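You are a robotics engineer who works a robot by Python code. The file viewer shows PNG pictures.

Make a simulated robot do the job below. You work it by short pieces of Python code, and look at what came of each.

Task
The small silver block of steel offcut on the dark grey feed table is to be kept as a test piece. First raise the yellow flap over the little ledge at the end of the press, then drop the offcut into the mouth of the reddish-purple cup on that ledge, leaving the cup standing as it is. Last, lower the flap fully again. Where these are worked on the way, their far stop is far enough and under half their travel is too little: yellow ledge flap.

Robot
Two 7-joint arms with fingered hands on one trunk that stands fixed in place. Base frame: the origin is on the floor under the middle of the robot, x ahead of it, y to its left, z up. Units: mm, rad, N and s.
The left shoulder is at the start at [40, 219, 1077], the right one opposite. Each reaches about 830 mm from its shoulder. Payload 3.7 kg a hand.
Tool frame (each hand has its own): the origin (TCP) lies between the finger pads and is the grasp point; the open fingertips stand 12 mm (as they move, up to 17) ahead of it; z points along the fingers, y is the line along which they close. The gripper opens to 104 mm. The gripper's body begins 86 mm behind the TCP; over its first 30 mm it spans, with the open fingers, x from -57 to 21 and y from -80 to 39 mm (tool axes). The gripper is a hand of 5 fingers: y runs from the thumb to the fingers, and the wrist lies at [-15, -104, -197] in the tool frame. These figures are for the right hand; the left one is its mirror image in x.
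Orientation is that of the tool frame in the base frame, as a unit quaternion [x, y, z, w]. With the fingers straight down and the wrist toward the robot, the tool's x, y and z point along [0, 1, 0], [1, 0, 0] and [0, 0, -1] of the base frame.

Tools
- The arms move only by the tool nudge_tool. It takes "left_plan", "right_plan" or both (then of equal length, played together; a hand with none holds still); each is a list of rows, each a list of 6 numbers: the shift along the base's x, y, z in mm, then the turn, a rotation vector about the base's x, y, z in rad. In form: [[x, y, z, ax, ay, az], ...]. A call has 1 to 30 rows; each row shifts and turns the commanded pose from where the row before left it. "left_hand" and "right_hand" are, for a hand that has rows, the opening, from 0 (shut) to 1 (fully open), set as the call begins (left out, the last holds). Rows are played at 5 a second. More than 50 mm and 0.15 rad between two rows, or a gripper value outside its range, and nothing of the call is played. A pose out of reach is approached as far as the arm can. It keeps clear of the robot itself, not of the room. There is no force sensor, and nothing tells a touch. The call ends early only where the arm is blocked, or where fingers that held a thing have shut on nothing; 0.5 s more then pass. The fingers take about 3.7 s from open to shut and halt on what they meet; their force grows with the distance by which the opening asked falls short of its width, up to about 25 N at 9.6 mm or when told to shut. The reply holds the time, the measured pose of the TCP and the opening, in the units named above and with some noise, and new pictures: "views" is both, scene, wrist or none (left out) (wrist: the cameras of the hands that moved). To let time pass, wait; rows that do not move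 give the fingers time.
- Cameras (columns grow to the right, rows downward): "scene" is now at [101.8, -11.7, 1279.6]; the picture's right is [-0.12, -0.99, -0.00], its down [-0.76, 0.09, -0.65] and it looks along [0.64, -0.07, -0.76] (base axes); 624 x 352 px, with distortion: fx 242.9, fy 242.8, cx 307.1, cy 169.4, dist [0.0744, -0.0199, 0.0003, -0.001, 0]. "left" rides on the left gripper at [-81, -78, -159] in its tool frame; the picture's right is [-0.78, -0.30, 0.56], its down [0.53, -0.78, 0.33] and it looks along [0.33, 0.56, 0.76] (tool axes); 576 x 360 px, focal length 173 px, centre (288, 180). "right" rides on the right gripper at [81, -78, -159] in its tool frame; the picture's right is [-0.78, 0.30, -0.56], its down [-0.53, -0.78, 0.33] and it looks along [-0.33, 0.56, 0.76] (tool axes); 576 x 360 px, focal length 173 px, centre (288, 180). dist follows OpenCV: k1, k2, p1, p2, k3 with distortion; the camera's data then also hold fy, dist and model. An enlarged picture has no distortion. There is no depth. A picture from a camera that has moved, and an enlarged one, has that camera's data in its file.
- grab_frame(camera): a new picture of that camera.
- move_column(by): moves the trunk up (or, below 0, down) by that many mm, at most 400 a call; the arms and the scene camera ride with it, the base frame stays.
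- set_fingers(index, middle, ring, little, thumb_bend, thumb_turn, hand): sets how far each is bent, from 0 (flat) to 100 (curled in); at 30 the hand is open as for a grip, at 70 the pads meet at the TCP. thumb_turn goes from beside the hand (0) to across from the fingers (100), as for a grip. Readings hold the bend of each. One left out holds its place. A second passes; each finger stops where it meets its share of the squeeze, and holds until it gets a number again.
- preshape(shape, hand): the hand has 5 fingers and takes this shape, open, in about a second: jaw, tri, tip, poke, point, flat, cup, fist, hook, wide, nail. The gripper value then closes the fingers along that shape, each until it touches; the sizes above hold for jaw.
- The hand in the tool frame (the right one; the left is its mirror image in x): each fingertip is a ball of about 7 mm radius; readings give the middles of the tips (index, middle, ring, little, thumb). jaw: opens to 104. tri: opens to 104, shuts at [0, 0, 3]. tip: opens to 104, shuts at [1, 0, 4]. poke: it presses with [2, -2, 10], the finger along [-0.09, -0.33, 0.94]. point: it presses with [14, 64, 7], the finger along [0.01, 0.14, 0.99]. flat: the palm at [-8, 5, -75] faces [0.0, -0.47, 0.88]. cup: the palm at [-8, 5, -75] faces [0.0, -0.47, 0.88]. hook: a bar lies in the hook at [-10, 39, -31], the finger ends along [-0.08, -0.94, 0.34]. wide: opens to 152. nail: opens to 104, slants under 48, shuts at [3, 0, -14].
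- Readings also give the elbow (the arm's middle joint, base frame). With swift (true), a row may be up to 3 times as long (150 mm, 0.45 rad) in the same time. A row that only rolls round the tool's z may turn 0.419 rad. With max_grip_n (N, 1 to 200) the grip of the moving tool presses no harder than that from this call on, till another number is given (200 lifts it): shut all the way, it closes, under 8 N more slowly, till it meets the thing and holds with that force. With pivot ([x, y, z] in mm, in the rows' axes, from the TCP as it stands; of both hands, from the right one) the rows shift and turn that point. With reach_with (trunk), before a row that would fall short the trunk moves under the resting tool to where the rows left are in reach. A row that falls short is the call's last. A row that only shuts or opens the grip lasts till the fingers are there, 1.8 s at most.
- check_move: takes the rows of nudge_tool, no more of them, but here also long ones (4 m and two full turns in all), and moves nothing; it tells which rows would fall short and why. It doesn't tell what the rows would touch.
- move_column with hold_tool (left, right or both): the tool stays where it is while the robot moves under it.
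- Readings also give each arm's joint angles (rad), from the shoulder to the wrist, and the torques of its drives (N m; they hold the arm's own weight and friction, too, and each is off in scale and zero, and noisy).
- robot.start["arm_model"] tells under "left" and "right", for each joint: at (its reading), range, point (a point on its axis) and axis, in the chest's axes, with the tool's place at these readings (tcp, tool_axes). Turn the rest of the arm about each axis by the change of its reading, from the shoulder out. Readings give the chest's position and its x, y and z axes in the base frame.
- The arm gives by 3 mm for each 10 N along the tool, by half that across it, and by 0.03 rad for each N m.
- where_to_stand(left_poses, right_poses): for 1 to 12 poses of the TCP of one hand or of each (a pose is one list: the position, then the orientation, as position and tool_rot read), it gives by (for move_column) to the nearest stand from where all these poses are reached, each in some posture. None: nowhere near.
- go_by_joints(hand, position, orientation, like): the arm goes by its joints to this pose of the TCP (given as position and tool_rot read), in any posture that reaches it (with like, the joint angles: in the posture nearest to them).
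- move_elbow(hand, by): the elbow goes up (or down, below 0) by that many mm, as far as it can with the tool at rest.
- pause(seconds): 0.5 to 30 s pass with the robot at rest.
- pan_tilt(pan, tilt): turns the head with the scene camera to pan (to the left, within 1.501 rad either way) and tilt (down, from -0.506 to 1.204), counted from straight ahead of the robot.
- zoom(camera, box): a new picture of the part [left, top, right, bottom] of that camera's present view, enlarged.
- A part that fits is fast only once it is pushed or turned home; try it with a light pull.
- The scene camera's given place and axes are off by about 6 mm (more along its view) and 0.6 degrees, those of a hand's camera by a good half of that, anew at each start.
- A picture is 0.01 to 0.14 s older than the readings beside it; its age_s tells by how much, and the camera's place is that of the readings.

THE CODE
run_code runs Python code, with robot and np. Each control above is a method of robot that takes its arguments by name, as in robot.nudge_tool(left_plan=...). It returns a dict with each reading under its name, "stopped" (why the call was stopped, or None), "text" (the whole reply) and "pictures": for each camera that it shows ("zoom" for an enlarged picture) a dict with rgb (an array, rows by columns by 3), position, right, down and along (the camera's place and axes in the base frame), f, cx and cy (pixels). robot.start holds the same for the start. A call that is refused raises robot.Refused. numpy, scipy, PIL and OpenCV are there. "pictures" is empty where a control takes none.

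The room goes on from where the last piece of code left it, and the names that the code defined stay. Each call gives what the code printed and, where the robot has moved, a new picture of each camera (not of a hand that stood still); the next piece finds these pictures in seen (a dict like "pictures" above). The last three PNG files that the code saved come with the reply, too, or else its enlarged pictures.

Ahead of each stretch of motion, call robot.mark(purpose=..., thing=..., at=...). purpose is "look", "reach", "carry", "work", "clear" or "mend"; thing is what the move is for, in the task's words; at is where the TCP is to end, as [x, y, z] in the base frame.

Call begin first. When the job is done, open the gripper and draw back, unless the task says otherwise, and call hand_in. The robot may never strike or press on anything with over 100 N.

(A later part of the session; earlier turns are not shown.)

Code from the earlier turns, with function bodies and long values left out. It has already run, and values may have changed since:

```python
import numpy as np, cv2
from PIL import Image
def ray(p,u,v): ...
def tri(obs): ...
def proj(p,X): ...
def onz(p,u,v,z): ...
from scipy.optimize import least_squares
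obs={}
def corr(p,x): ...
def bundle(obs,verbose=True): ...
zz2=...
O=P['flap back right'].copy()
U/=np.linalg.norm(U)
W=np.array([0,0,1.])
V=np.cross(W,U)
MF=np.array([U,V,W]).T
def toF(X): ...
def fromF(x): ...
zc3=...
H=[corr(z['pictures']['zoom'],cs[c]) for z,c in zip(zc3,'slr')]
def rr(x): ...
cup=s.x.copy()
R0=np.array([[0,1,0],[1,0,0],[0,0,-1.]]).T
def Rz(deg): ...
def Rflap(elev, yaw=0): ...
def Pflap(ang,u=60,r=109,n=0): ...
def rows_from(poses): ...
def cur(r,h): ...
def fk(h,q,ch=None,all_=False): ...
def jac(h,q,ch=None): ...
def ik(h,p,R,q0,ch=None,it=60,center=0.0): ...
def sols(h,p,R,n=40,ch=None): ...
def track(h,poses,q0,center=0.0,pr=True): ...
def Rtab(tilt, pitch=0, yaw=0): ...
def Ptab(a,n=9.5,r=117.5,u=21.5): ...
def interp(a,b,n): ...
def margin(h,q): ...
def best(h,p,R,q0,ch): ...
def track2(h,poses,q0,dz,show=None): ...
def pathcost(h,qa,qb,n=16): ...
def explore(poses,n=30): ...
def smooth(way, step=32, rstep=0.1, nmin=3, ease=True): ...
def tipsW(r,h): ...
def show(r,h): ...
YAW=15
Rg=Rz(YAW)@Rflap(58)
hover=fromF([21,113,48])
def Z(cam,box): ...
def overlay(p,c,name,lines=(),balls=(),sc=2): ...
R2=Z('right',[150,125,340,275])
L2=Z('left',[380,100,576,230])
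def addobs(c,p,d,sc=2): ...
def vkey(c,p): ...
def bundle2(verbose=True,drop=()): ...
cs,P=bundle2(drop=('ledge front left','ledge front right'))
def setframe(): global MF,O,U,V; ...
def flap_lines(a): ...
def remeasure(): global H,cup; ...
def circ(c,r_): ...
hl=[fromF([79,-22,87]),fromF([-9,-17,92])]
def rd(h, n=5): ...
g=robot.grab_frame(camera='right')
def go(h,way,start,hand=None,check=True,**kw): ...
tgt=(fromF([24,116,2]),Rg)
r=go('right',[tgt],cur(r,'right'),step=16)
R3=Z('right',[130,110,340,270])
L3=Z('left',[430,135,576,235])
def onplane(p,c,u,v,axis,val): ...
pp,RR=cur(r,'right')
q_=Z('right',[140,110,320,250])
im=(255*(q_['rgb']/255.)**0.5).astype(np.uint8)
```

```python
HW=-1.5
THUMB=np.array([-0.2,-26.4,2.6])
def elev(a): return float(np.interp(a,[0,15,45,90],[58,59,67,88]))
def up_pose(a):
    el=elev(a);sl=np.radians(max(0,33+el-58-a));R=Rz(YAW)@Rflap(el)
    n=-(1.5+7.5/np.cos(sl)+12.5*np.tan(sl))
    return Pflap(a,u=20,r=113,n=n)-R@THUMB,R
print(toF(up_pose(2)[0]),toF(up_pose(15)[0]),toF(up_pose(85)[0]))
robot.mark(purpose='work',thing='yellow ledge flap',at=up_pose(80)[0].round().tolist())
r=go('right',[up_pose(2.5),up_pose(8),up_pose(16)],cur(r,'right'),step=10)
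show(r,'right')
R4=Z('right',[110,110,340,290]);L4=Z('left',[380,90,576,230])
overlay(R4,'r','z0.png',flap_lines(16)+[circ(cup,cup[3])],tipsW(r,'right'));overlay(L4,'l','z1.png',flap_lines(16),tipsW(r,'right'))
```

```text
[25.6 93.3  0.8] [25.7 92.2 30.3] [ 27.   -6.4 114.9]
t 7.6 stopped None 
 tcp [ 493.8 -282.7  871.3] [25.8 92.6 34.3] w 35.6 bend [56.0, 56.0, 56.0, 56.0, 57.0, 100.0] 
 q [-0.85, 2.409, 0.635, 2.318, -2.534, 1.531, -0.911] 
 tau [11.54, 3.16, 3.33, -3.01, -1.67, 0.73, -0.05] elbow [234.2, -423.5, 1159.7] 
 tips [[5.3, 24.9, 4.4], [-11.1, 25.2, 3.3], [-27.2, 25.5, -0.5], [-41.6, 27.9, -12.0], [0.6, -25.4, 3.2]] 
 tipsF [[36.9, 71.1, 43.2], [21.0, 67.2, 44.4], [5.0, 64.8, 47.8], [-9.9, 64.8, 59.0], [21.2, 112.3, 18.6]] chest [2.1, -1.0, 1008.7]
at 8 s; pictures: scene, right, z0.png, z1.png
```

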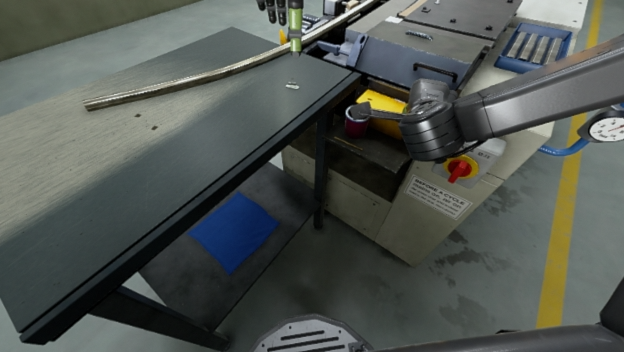

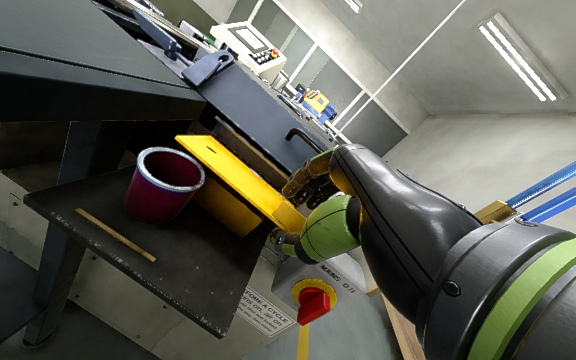

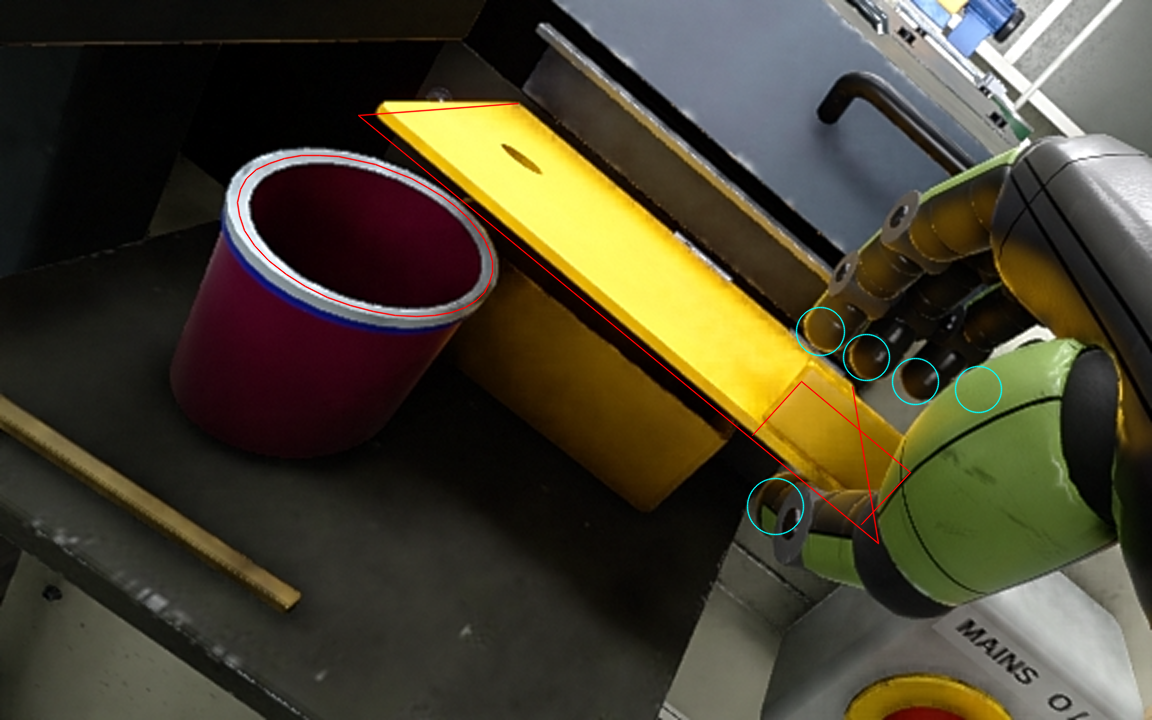

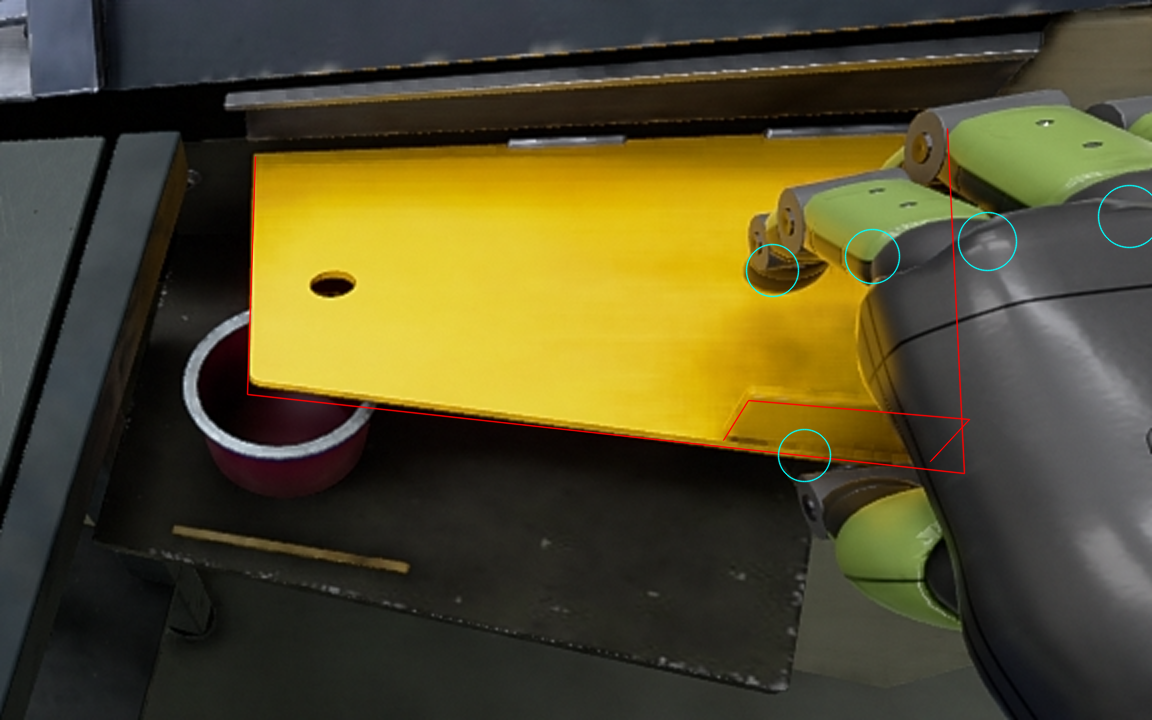

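```python
r=go('right',[up_pose(a) for a in (25,35,45,52,58)],cur(r,'right'),step=14)
show(r,'right');print('cmd',toF(up_pose(58)[0]))
R5=Z('right',[110,100,340,290]);L5=Z('left',[380,60,576,200])
overlay(R5,'r','z0.png',flap_lines(58)+[circ(cup,cup[3])],tipsW(r,'right'));overlay(L5,'l','z1.png',flap_lines(58),tipsW(r,'right'))
```

```text
t 9.6 stopped None 
 tcp [ 529.2 -317.4  936.1] [26.2 43.1 99.1] w 37.1 bend [56.0, 56.0, 56.0, 56.0, 56.0, 100.0] 
 q [-0.634, 2.293, 0.691, 2.032, -2.08, 1.229, -1.436] 
 tau [11.21, 6.59, 4.42, -4.26, -1.8, 0.1, -0.05] elbow [185.3, -449.7, 1174.8] 
 tips [[5.3, 24.9, 4.4], [-11.1, 25.2, 3.3], [-27.2, 25.5, -0.5], [-41.6, 27.9, -12.0], [-0.5, -26.2, 3.2]] 
 tipsF [[37.9, 20.2, 102.1], [22.0, 16.0, 103.2], [6.3, 12.5, 107.0], [-7.9, 9.8, 118.7], [19.4, 66.3, 88.5]] chest [2.5, -1.1, 1006.9]
cmd [26.5 43.9 99.7]
at 10 s; pictures: scene, right, z0.png, z1.png
```

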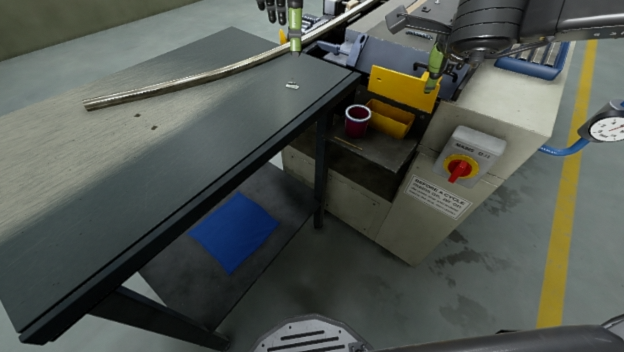

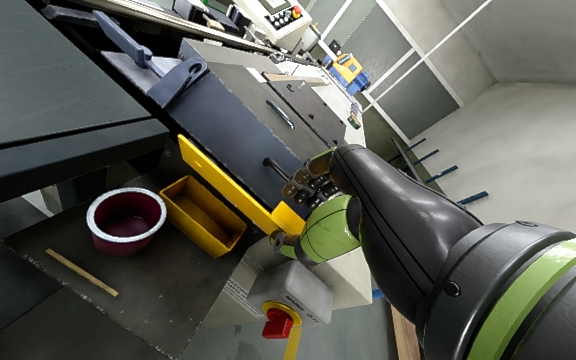

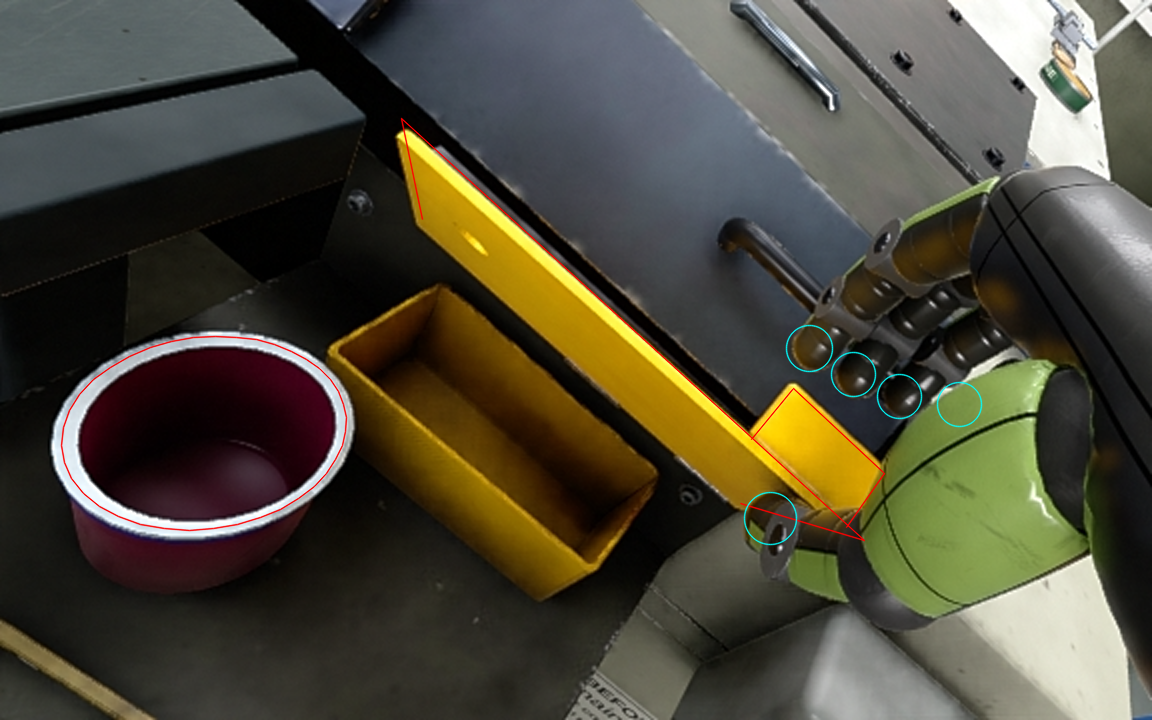

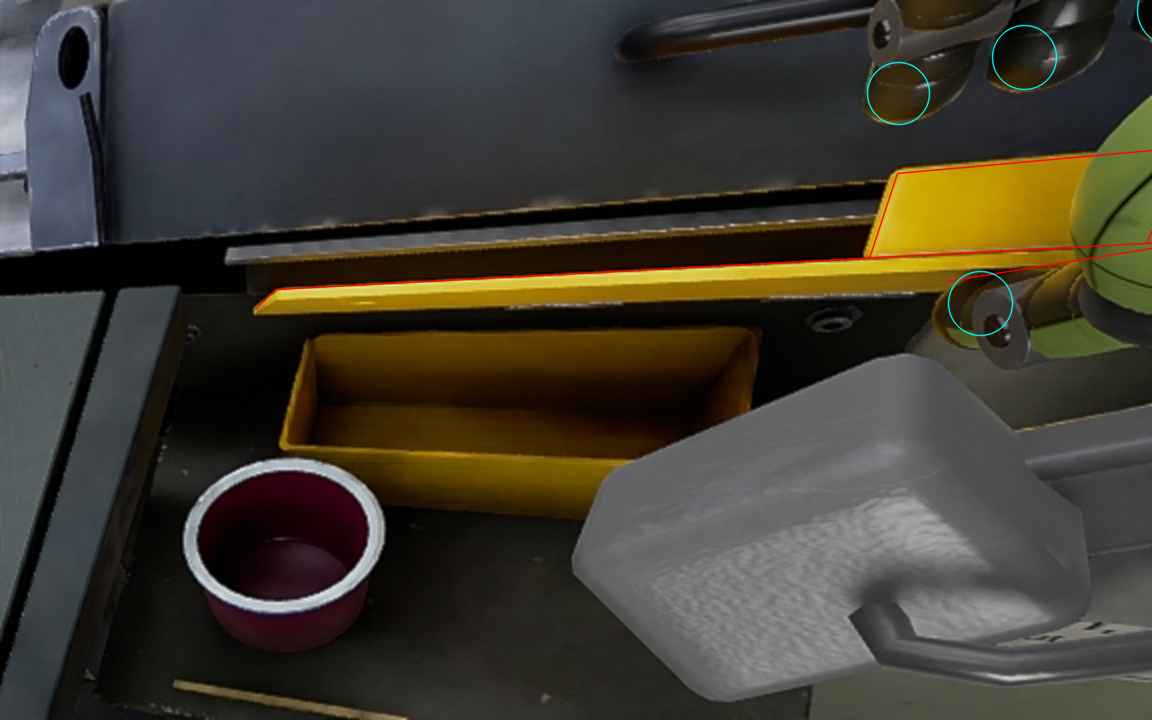

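```python
def yellow(im):
    im=im.astype(float);return (im[...,0]>140)&(im[...,1]>100)&(im[...,2]<0.55*im[...,0])
def flap_angle(p,c,a0,span=14):
    m=yellow(p['rgb']);pc_=corr(p,cs[c]);best_=None
    for a in np.arange(a0-span,a0+span,0.2):
        q=np.array([proj(pc_,Pflap(a,u=u,r=122.5,n=1.3)) for u in range(70,136,5)]).astype(int)
        ok=(q[:,0]>=0)&(q[:,0]<m.shape[1])&(q[:,1]>=0)&(q[:,1]<m.shape[0])
        if ok.sum()>3 and m[q[ok,1],q[ok,0]].mean()>0.4: best_=round(a,1)
    return best_
def angs(a): return flap_angle(Z('right',[110,100,340,290]),'r',a),flap_angle(Z('left',[380,30,576,170]),'l',a)
b0=angs(58);print(b0)
offs=[b0[0]-58,b0[1]-58]
a=58;prev=up_pose(58)
while a<94 and max(map(abs,offs))<2:
    a+=4;nx=up_pose(a)
    r=robot.nudge_tool(right_plan=rows_from([prev]+interp(prev,nx,2)));prev=nx
    m=angs(a);d=(np.array(r['right_position'])-nx[0])@MF
    print(a,m,'dev',d.round(1),r['right_bend'],r['right_fingertips'][4],r['right_joint torques'],r['stopped'])
    lag=[a+o-x for o,x in zip(offs,m) if x is not None]
    if r['stopped'] or not lag or max(map(abs,lag))>1.5: break
show(r,'right')
R6=Z('right',[80,100,340,310]);L6=Z('left',[380,30,576,200])
overlay(R6,'r','z0.png',flap_lines(a)+[circ(cup,cup[3])],tipsW(r,'right'));overlay(L6,'l','z1.png',flap_lines(a),tipsW(r,'right'))
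```

```text
(np.float64(57.8), np.float64(57.8))
62 (np.float64(63.0), np.float64(62.2)) dev [-0.3 -0.7 -0.2] [56.0, 56.0, 56.0, 56.0, 57.0, 100.0] [1.0, -25.9, 2.4] [11.35, 6.34, 4.15, -4.47, -1.69, -0.01, -0.15] None
66 (np.float64(66.0), np.float64(65.8)) dev [-0.   1.3 -0.7] [56.0, 56.0, 56.0, 56.0, 56.0, 100.0] [1.0, -25.9, 2.4] [12.28, 5.64, 4.42, -3.85, -1.74, -0.01, -0.02] None
70 (np.float64(71.8), np.float64(70.4)) dev [ 0.5 -1.7 -1.1] [56.0, 56.0, 56.0, 56.0, 55.0, 100.0] [1.0, -25.9, 2.4] [11.98, 6.94, 4.43, -3.85, -1.62, -0.05, 0.0] None
t 12.0 stopped None 
 tcp [ 545.6 -332.3  945.2] [ 27.2  20.9 108.2] w 37.4 bend [56.0, 56.0, 56.0, 56.0, 55.0, 100.0] 
 q [-0.639, 2.295, 0.703, 1.878, -1.92, 1.166, -1.621] 
 tau [11.98, 6.94, 4.43, -3.85, -1.62, -0.05, 0.0] elbow [182.2, -448.9, 1175.2] 
 tips [[5.3, 24.9, 4.4], [-11.1, 25.2, 3.3], [-27.2, 25.5, -0.5], [-41.6, 27.9, -12.0], [1.0, -25.9, 2.4]] 
 tipsF [[39.0, -2.1, 108.8], [23.1, -6.5, 109.9], [7.5, -10.2, 113.6], [-6.5, -14.1, 125.3], [21.7, 45.3, 100.8]] chest [2.4, -1.1, 1006.9]
at 12 s; pictures: scene, right, z0.png, z1.png
```

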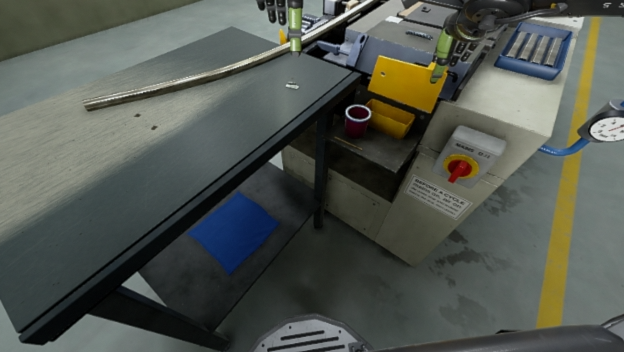

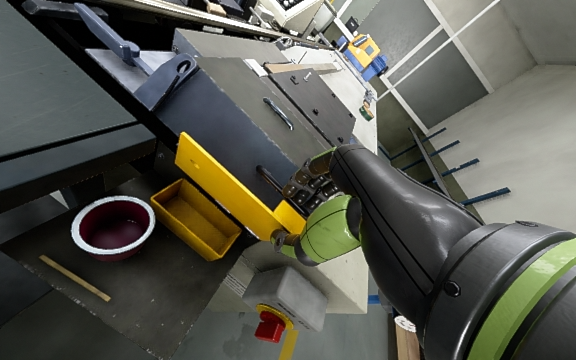

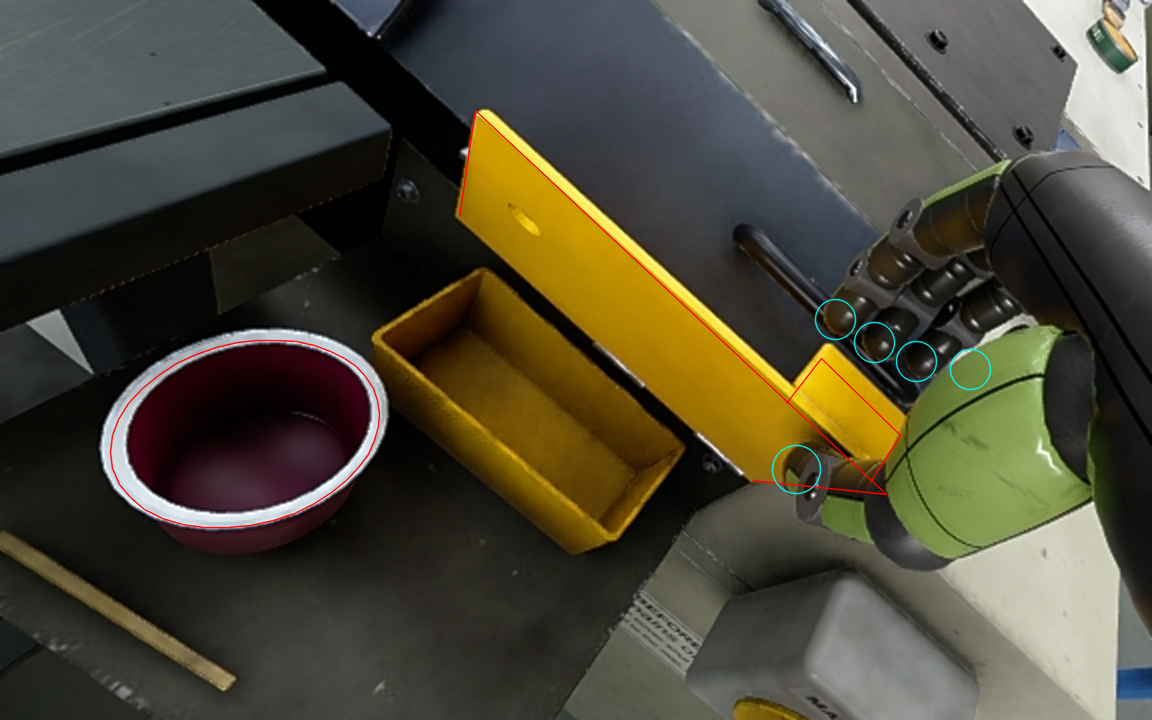

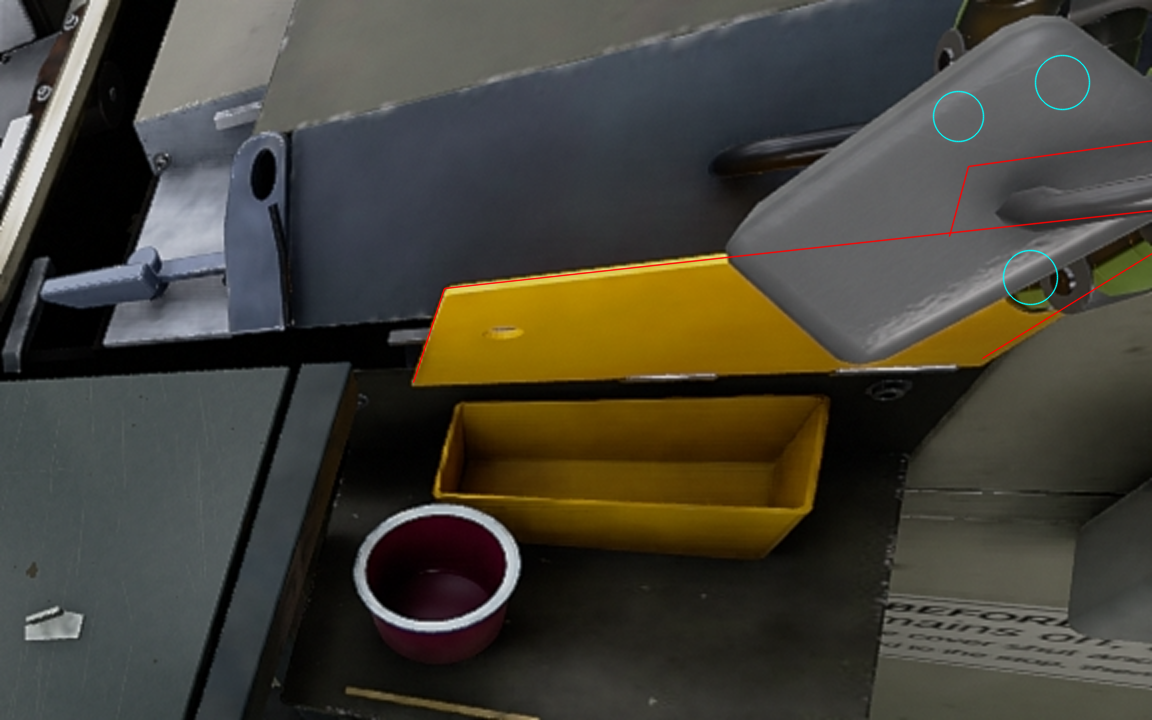

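```python
def flap_angle(p,c,a0,span=14,us=range(112,140,3)):
    m=yellow(p['rgb']);pc_=corr(p,cs[c]);best_=None
    for a in np.arange(a0-span,a0+span,0.2):
        q=np.array([proj(pc_,Pflap(a,u=u,r=122.5,n=1.3)) for u in us]).astype(int)
        ok=(q[:,0]>=0)&(q[:,0]<m.shape[1])&(q[:,1]>=0)&(q[:,1]<m.shape[0])
        if ok.sum()>3 and m[q[ok,1],q[ok,0]].mean()>0.4: best_=round(float(a),1)
    return best_
def up_pose2(a):
    p,R=up_pose(a);return p+[0,0,np.interp(a,[70,78],[0,2.5])],R
while a<94:
    a+=5;nx=up_pose2(a)
    r=robot.nudge_tool(right_plan=rows_from([prev]+interp(prev,nx,2)));prev=nx
    m=angs(a);d=(np.array(r['right_position'])-nx[0])@MF
    print(a,m,'dev',d.round(1),r['right_bend'],r['right_fingertips'][4],r['right_joint torques'],r['stopped'])
    if r['stopped'] or m[1] is None or m[0] is None or a-m[1]>1.2 or a-m[0]>2: break
show(r,'right')
R6=Z('right',[80,100,340,310]);L6=Z('left',[380,30,576,200]);S6=Z('scene',[330,20,490,150])
overlay(R6,'r','z0.png',flap_lines(a)+[circ(cup,cup[3])],tipsW(r,'right'));overlay(L6,'l','z1.png',flap_lines(a),tipsW(r,'right'));overlay(S6,'s','z2.png',flap_lines(a),tipsW(r,'right'))
```

```text
75 (75.8, 75.0) dev [-0.  -1.  -1.2] [56.0, 56.0, 56.0, 56.0, 56.0, 100.0] [-0.2, -26.4, 3.2] [12.36, 5.78, 4.11, -4.7, -1.6, -0.17, -0.13] None
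80 (80.8, 80.0) dev [-0.1 -1.8 -0.1] [56.0, 56.0, 56.0, 56.0, 56.0, 100.0] [0.5, -26.1, 3.4] [11.94, 6.98, 4.56, -4.64, -1.36, -0.24, -0.13] None
85 (85.4, 84.2) dev [0.8 0.1 0.5] [56.0, 56.0, 56.0, 56.0, 56.0, 100.0] [0.5, -26.1, 3.4] [12.58, 5.74, 4.14, -4.93, -1.61, -0.36, -0.11] None
90 (84.4, 84.2) dev [ 0.8  0.6 -0.2] [56.0, 56.0, 56.0, 56.0, 53.0, 100.0] [0.9, -31.8, 4.1] [12.64, 4.67, 3.54, -6.48, -2.77, -0.24, -0.14] None
t 15.3 stopped None 
 tcp [ 571.9 -357.8  954.3] [ 27.8 -15.7 117.3] w 39.9 bend [56.0, 56.0, 56.0, 56.0, 53.0, 100.0] 
 q [-0.712, 2.335, 0.744, 1.574, -1.642, 1.14, -1.95] 
 tau [12.64, 4.67, 3.54, -6.48, -2.77, -0.24, -0.14] elbow [198.2, -436.4, 1171.6] 
 tips [[5.3, 24.9, 4.4], [-11.1, 25.2, 3.3], [-27.2, 25.5, -0.5], [-41.6, 27.9, -12.0], [0.9, -31.8, 4.1]] 
 tipsF [[39.4, -38.5, 113.7], [23.6, -43.0, 114.8], [8.1, -47.4, 118.6], [-5.3, -53.1, 130.1], [20.4, 15.1, 112.2]] chest [1.1, -0.9, 1007.4]
at 15 s; pictures: scene, right, z0.png, z1.png, z2.png
```

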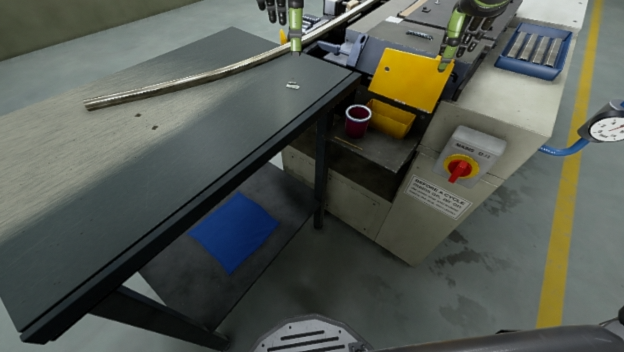

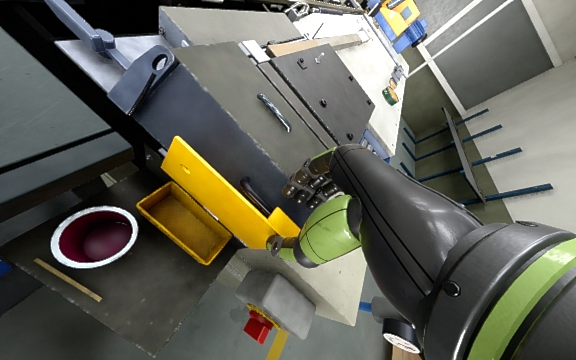

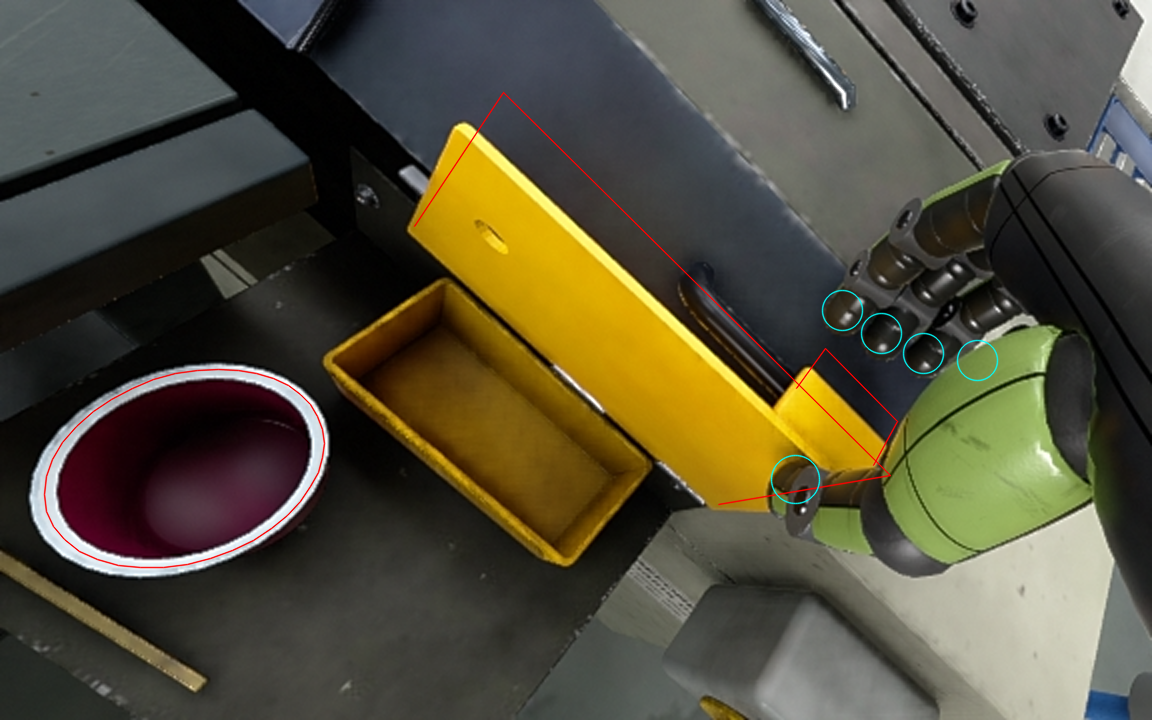

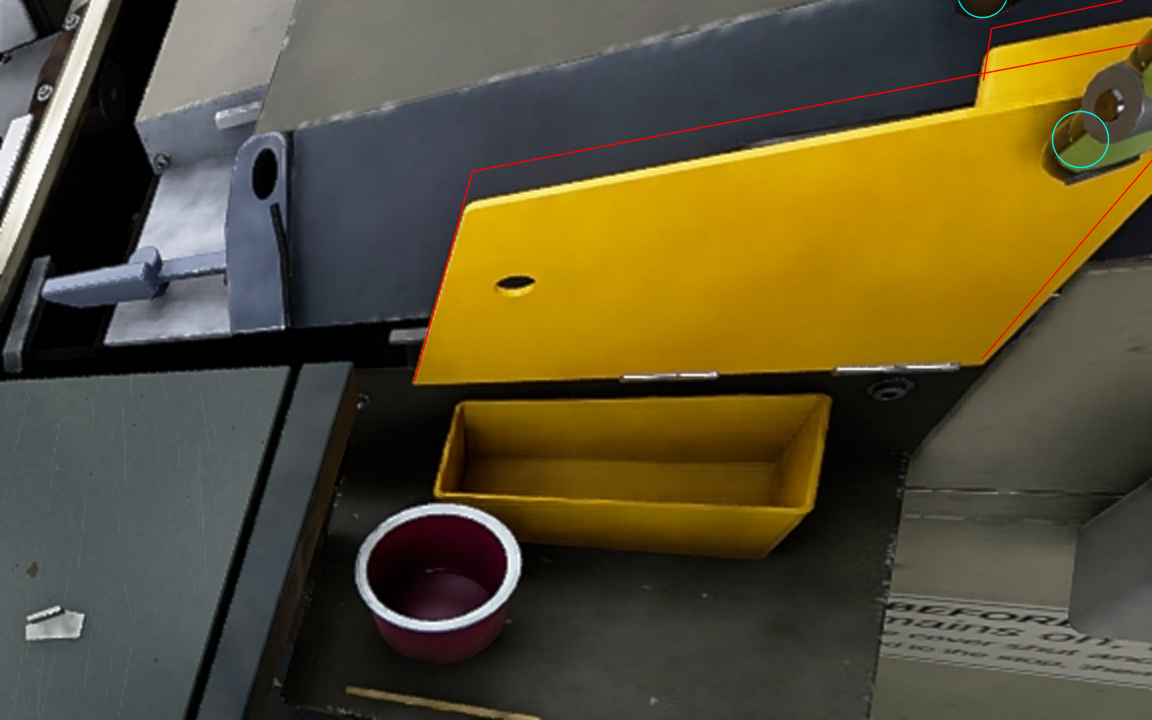

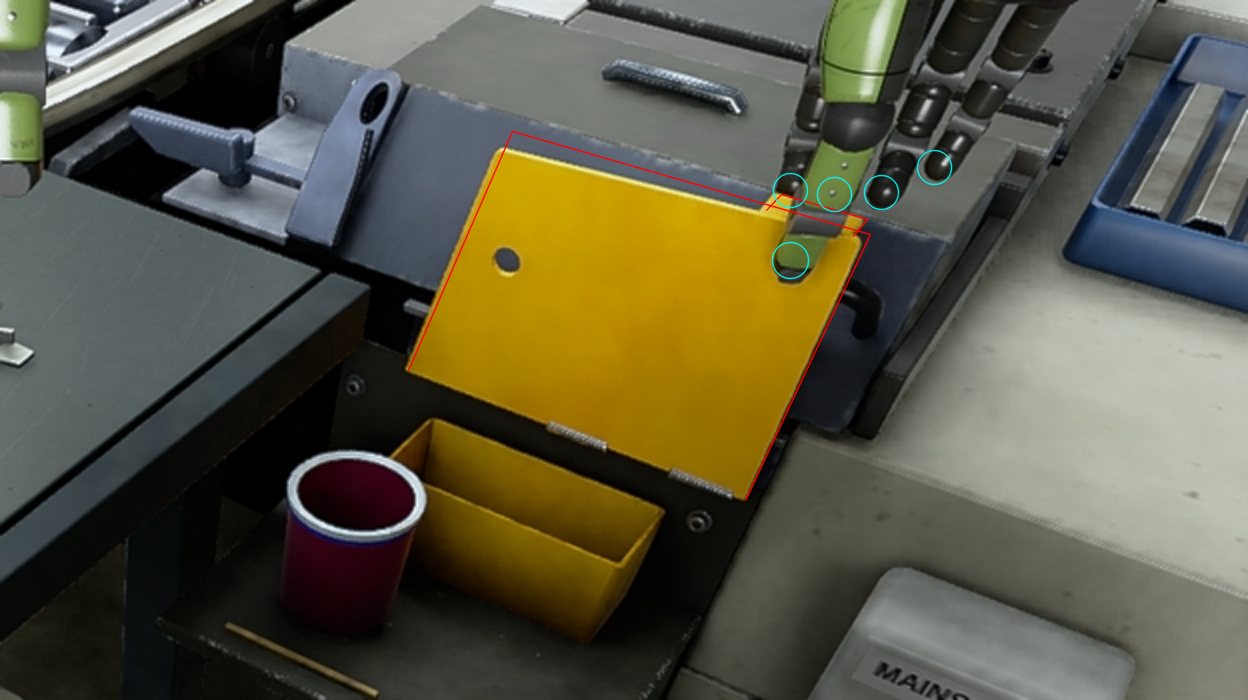

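```python
nx=up_pose2(84.3)
robot.mark(purpose='work',thing='yellow ledge flap',at=nx[0].round().tolist())
r=robot.nudge_tool(right_plan=rows_from([prev]+interp(prev,nx,2)));prev=nx
print(angs(84),r['right_bend'],r['right_joint torques'])
off=np.array([627.8,-38.8,881.6]);Ro=Rz(-25)@R0
robot.mark(purpose='reach',thing='steel offcut',at=off.round().tolist())
r=robot.preshape(shape='nail',hand='left');show(r,'left')
r=go('left',[(off+[0,0,40],Ro)],cur(r,'left'),hand=0.24,step=22)
show(r,'left')
L7=Z('left',[230,140,380,270]);S7=Z('scene',[250,30,340,105])
OL=lambda:[[P[k] for k in('o lb','o lf','o rf','o rb')],[P['rib l'],P['rib r']]]
overlay(L7,'l','z0.png',OL(),tipsW(r,'left'));overlay(S7,'s','z1.png',OL(),tipsW(r,'left'))
```

```text
(84.0, 84.4) [56.0, 56.0, 56.0, 56.0, 56.0, 100.0] [13.6, 5.21, 3.97, -6.1, -2.73, -0.18, -0.13]
t 17.1 stopped None 
 tcp [ 511.7  -32.6 1046.4] [215.4 256.6 209.4] w 97.9 bend [31.0, 90.0, 93.0, 93.0, 30.0, 97.0] 
 q [2.091, 0.159, -1.485, 1.379, -1.705, 1.611, -1.929] 
 tau [10.33, 2.76, 4.12, -1.72, -0.68, -0.05, -0.01] elbow [314.6, 252.3, 1167.0] 
 tips [[0.2, 57.9, 1.8], [9.1, -3.3, -42.4], [25.0, -6.9, -52.2], [36.0, -9.1, -57.1], [-0.4, -59.6, 1.8]] 
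 tipsF [[256.5, 215.8, 207.5], [219.5, 265.3, 251.8], [228.2, 279.1, 261.7], [234.5, 288.4, 266.6], [173.0, 298.5, 207.7]] chest [0.1, -0.2, 1006.1]
t 20.8 stopped None 
 tcp [624.9 -38.3 924.1] [291.4 172.4  87.1] w 26.4 bend [71.0, 93.0, 95.0, 96.0, 50.0, 100.0] 
 q [1.775, 0.136, -1.52, 1.065, -1.756, 1.175, -2.588] 
 tau [12.86, 1.28, 4.04, -0.13, -0.37, -0.42, 0.04] elbow [352.7, 245.1, 1073.0] 
 tips [[-1.9, 19.8, -13.5], [9.8, -4.6, -46.6], [24.7, -7.5, -55.0], [36.2, -9.4, -61.0], [-3.4, -19.4, -15.1]] 
 tipsF [[296.4, 153.2, 100.6], [299.1, 180.0, 133.7], [312.1, 187.9, 142.1], [322.2, 193.6, 148.1], [281.5, 189.5, 102.3]] chest [2.5, -1.8, 1006.4]
at 21 s; pictures: scene, right, left, z0.png, z1.png
```

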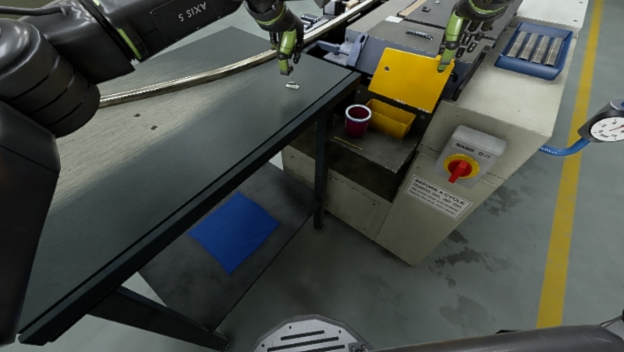

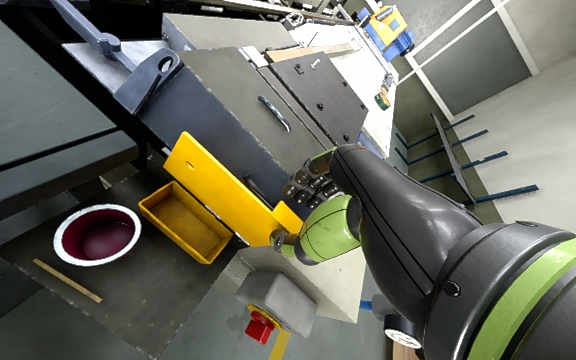

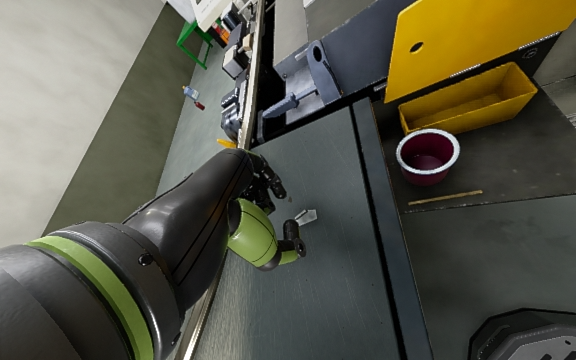

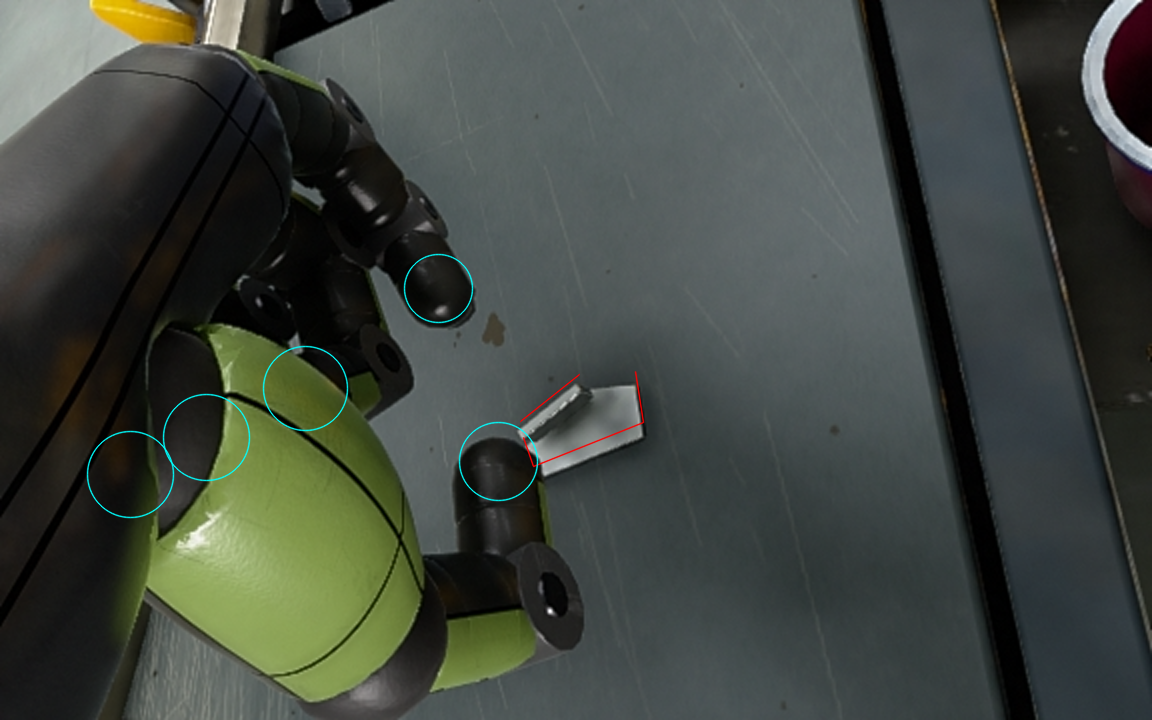

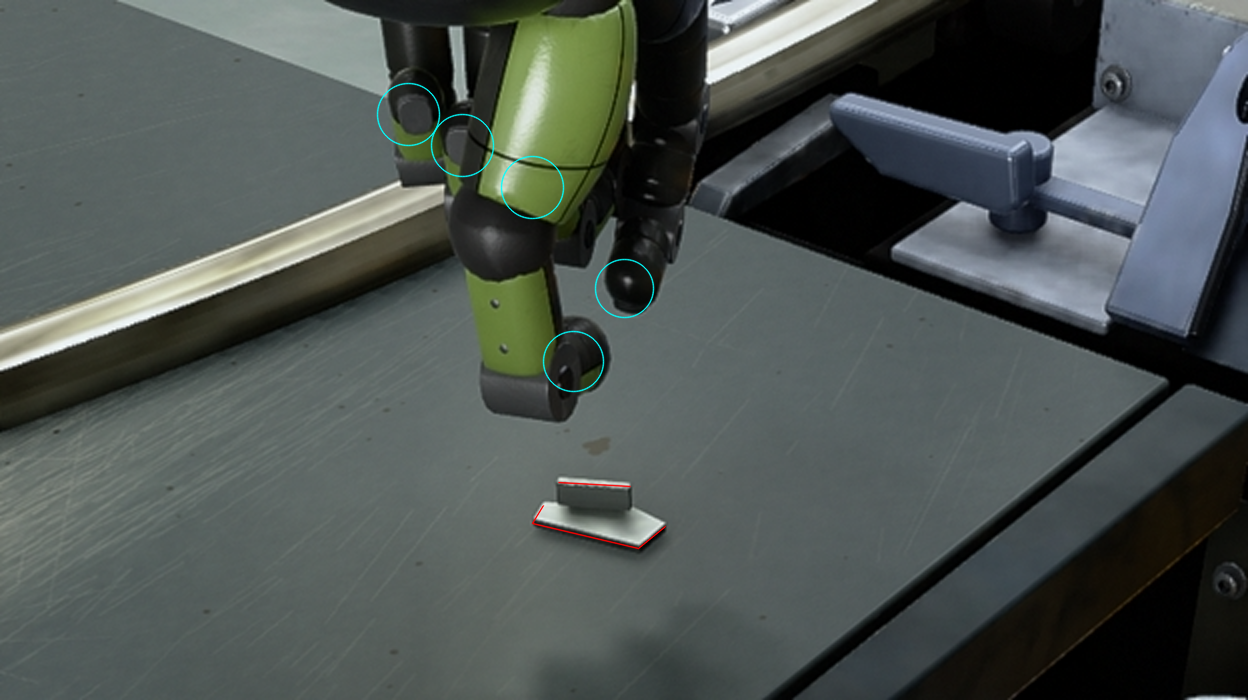

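```python
L8=Z('left',[370,40,560,215]);L9=Z('left',[262,178,342,250]);S8=Z('scene',[262,48,322,98])
for i,p in enumerate([L8,L9,S8]): Image.fromarray(cv2.resize(p['rgb'],None,fx=2,fy=2,interpolation=cv2.INTER_CUBIC)).save(f'z{i}.png')
print(L7['position'],L8['position'],L9['position'],S6['position'],S7['position'],S8['position'])
```

```text
[ 520.7  -79.3 1083.2] [ 520.7  -79.3 1083.2] [ 520.7  -79.3 1083.2] [ 101.7  -10.1 1210. ] [ 103.1  -11.3 1209.6] [ 103.1  -11.3 1209.6]
at 21 s; pictures: z0.png, z1.png, z2.png
```

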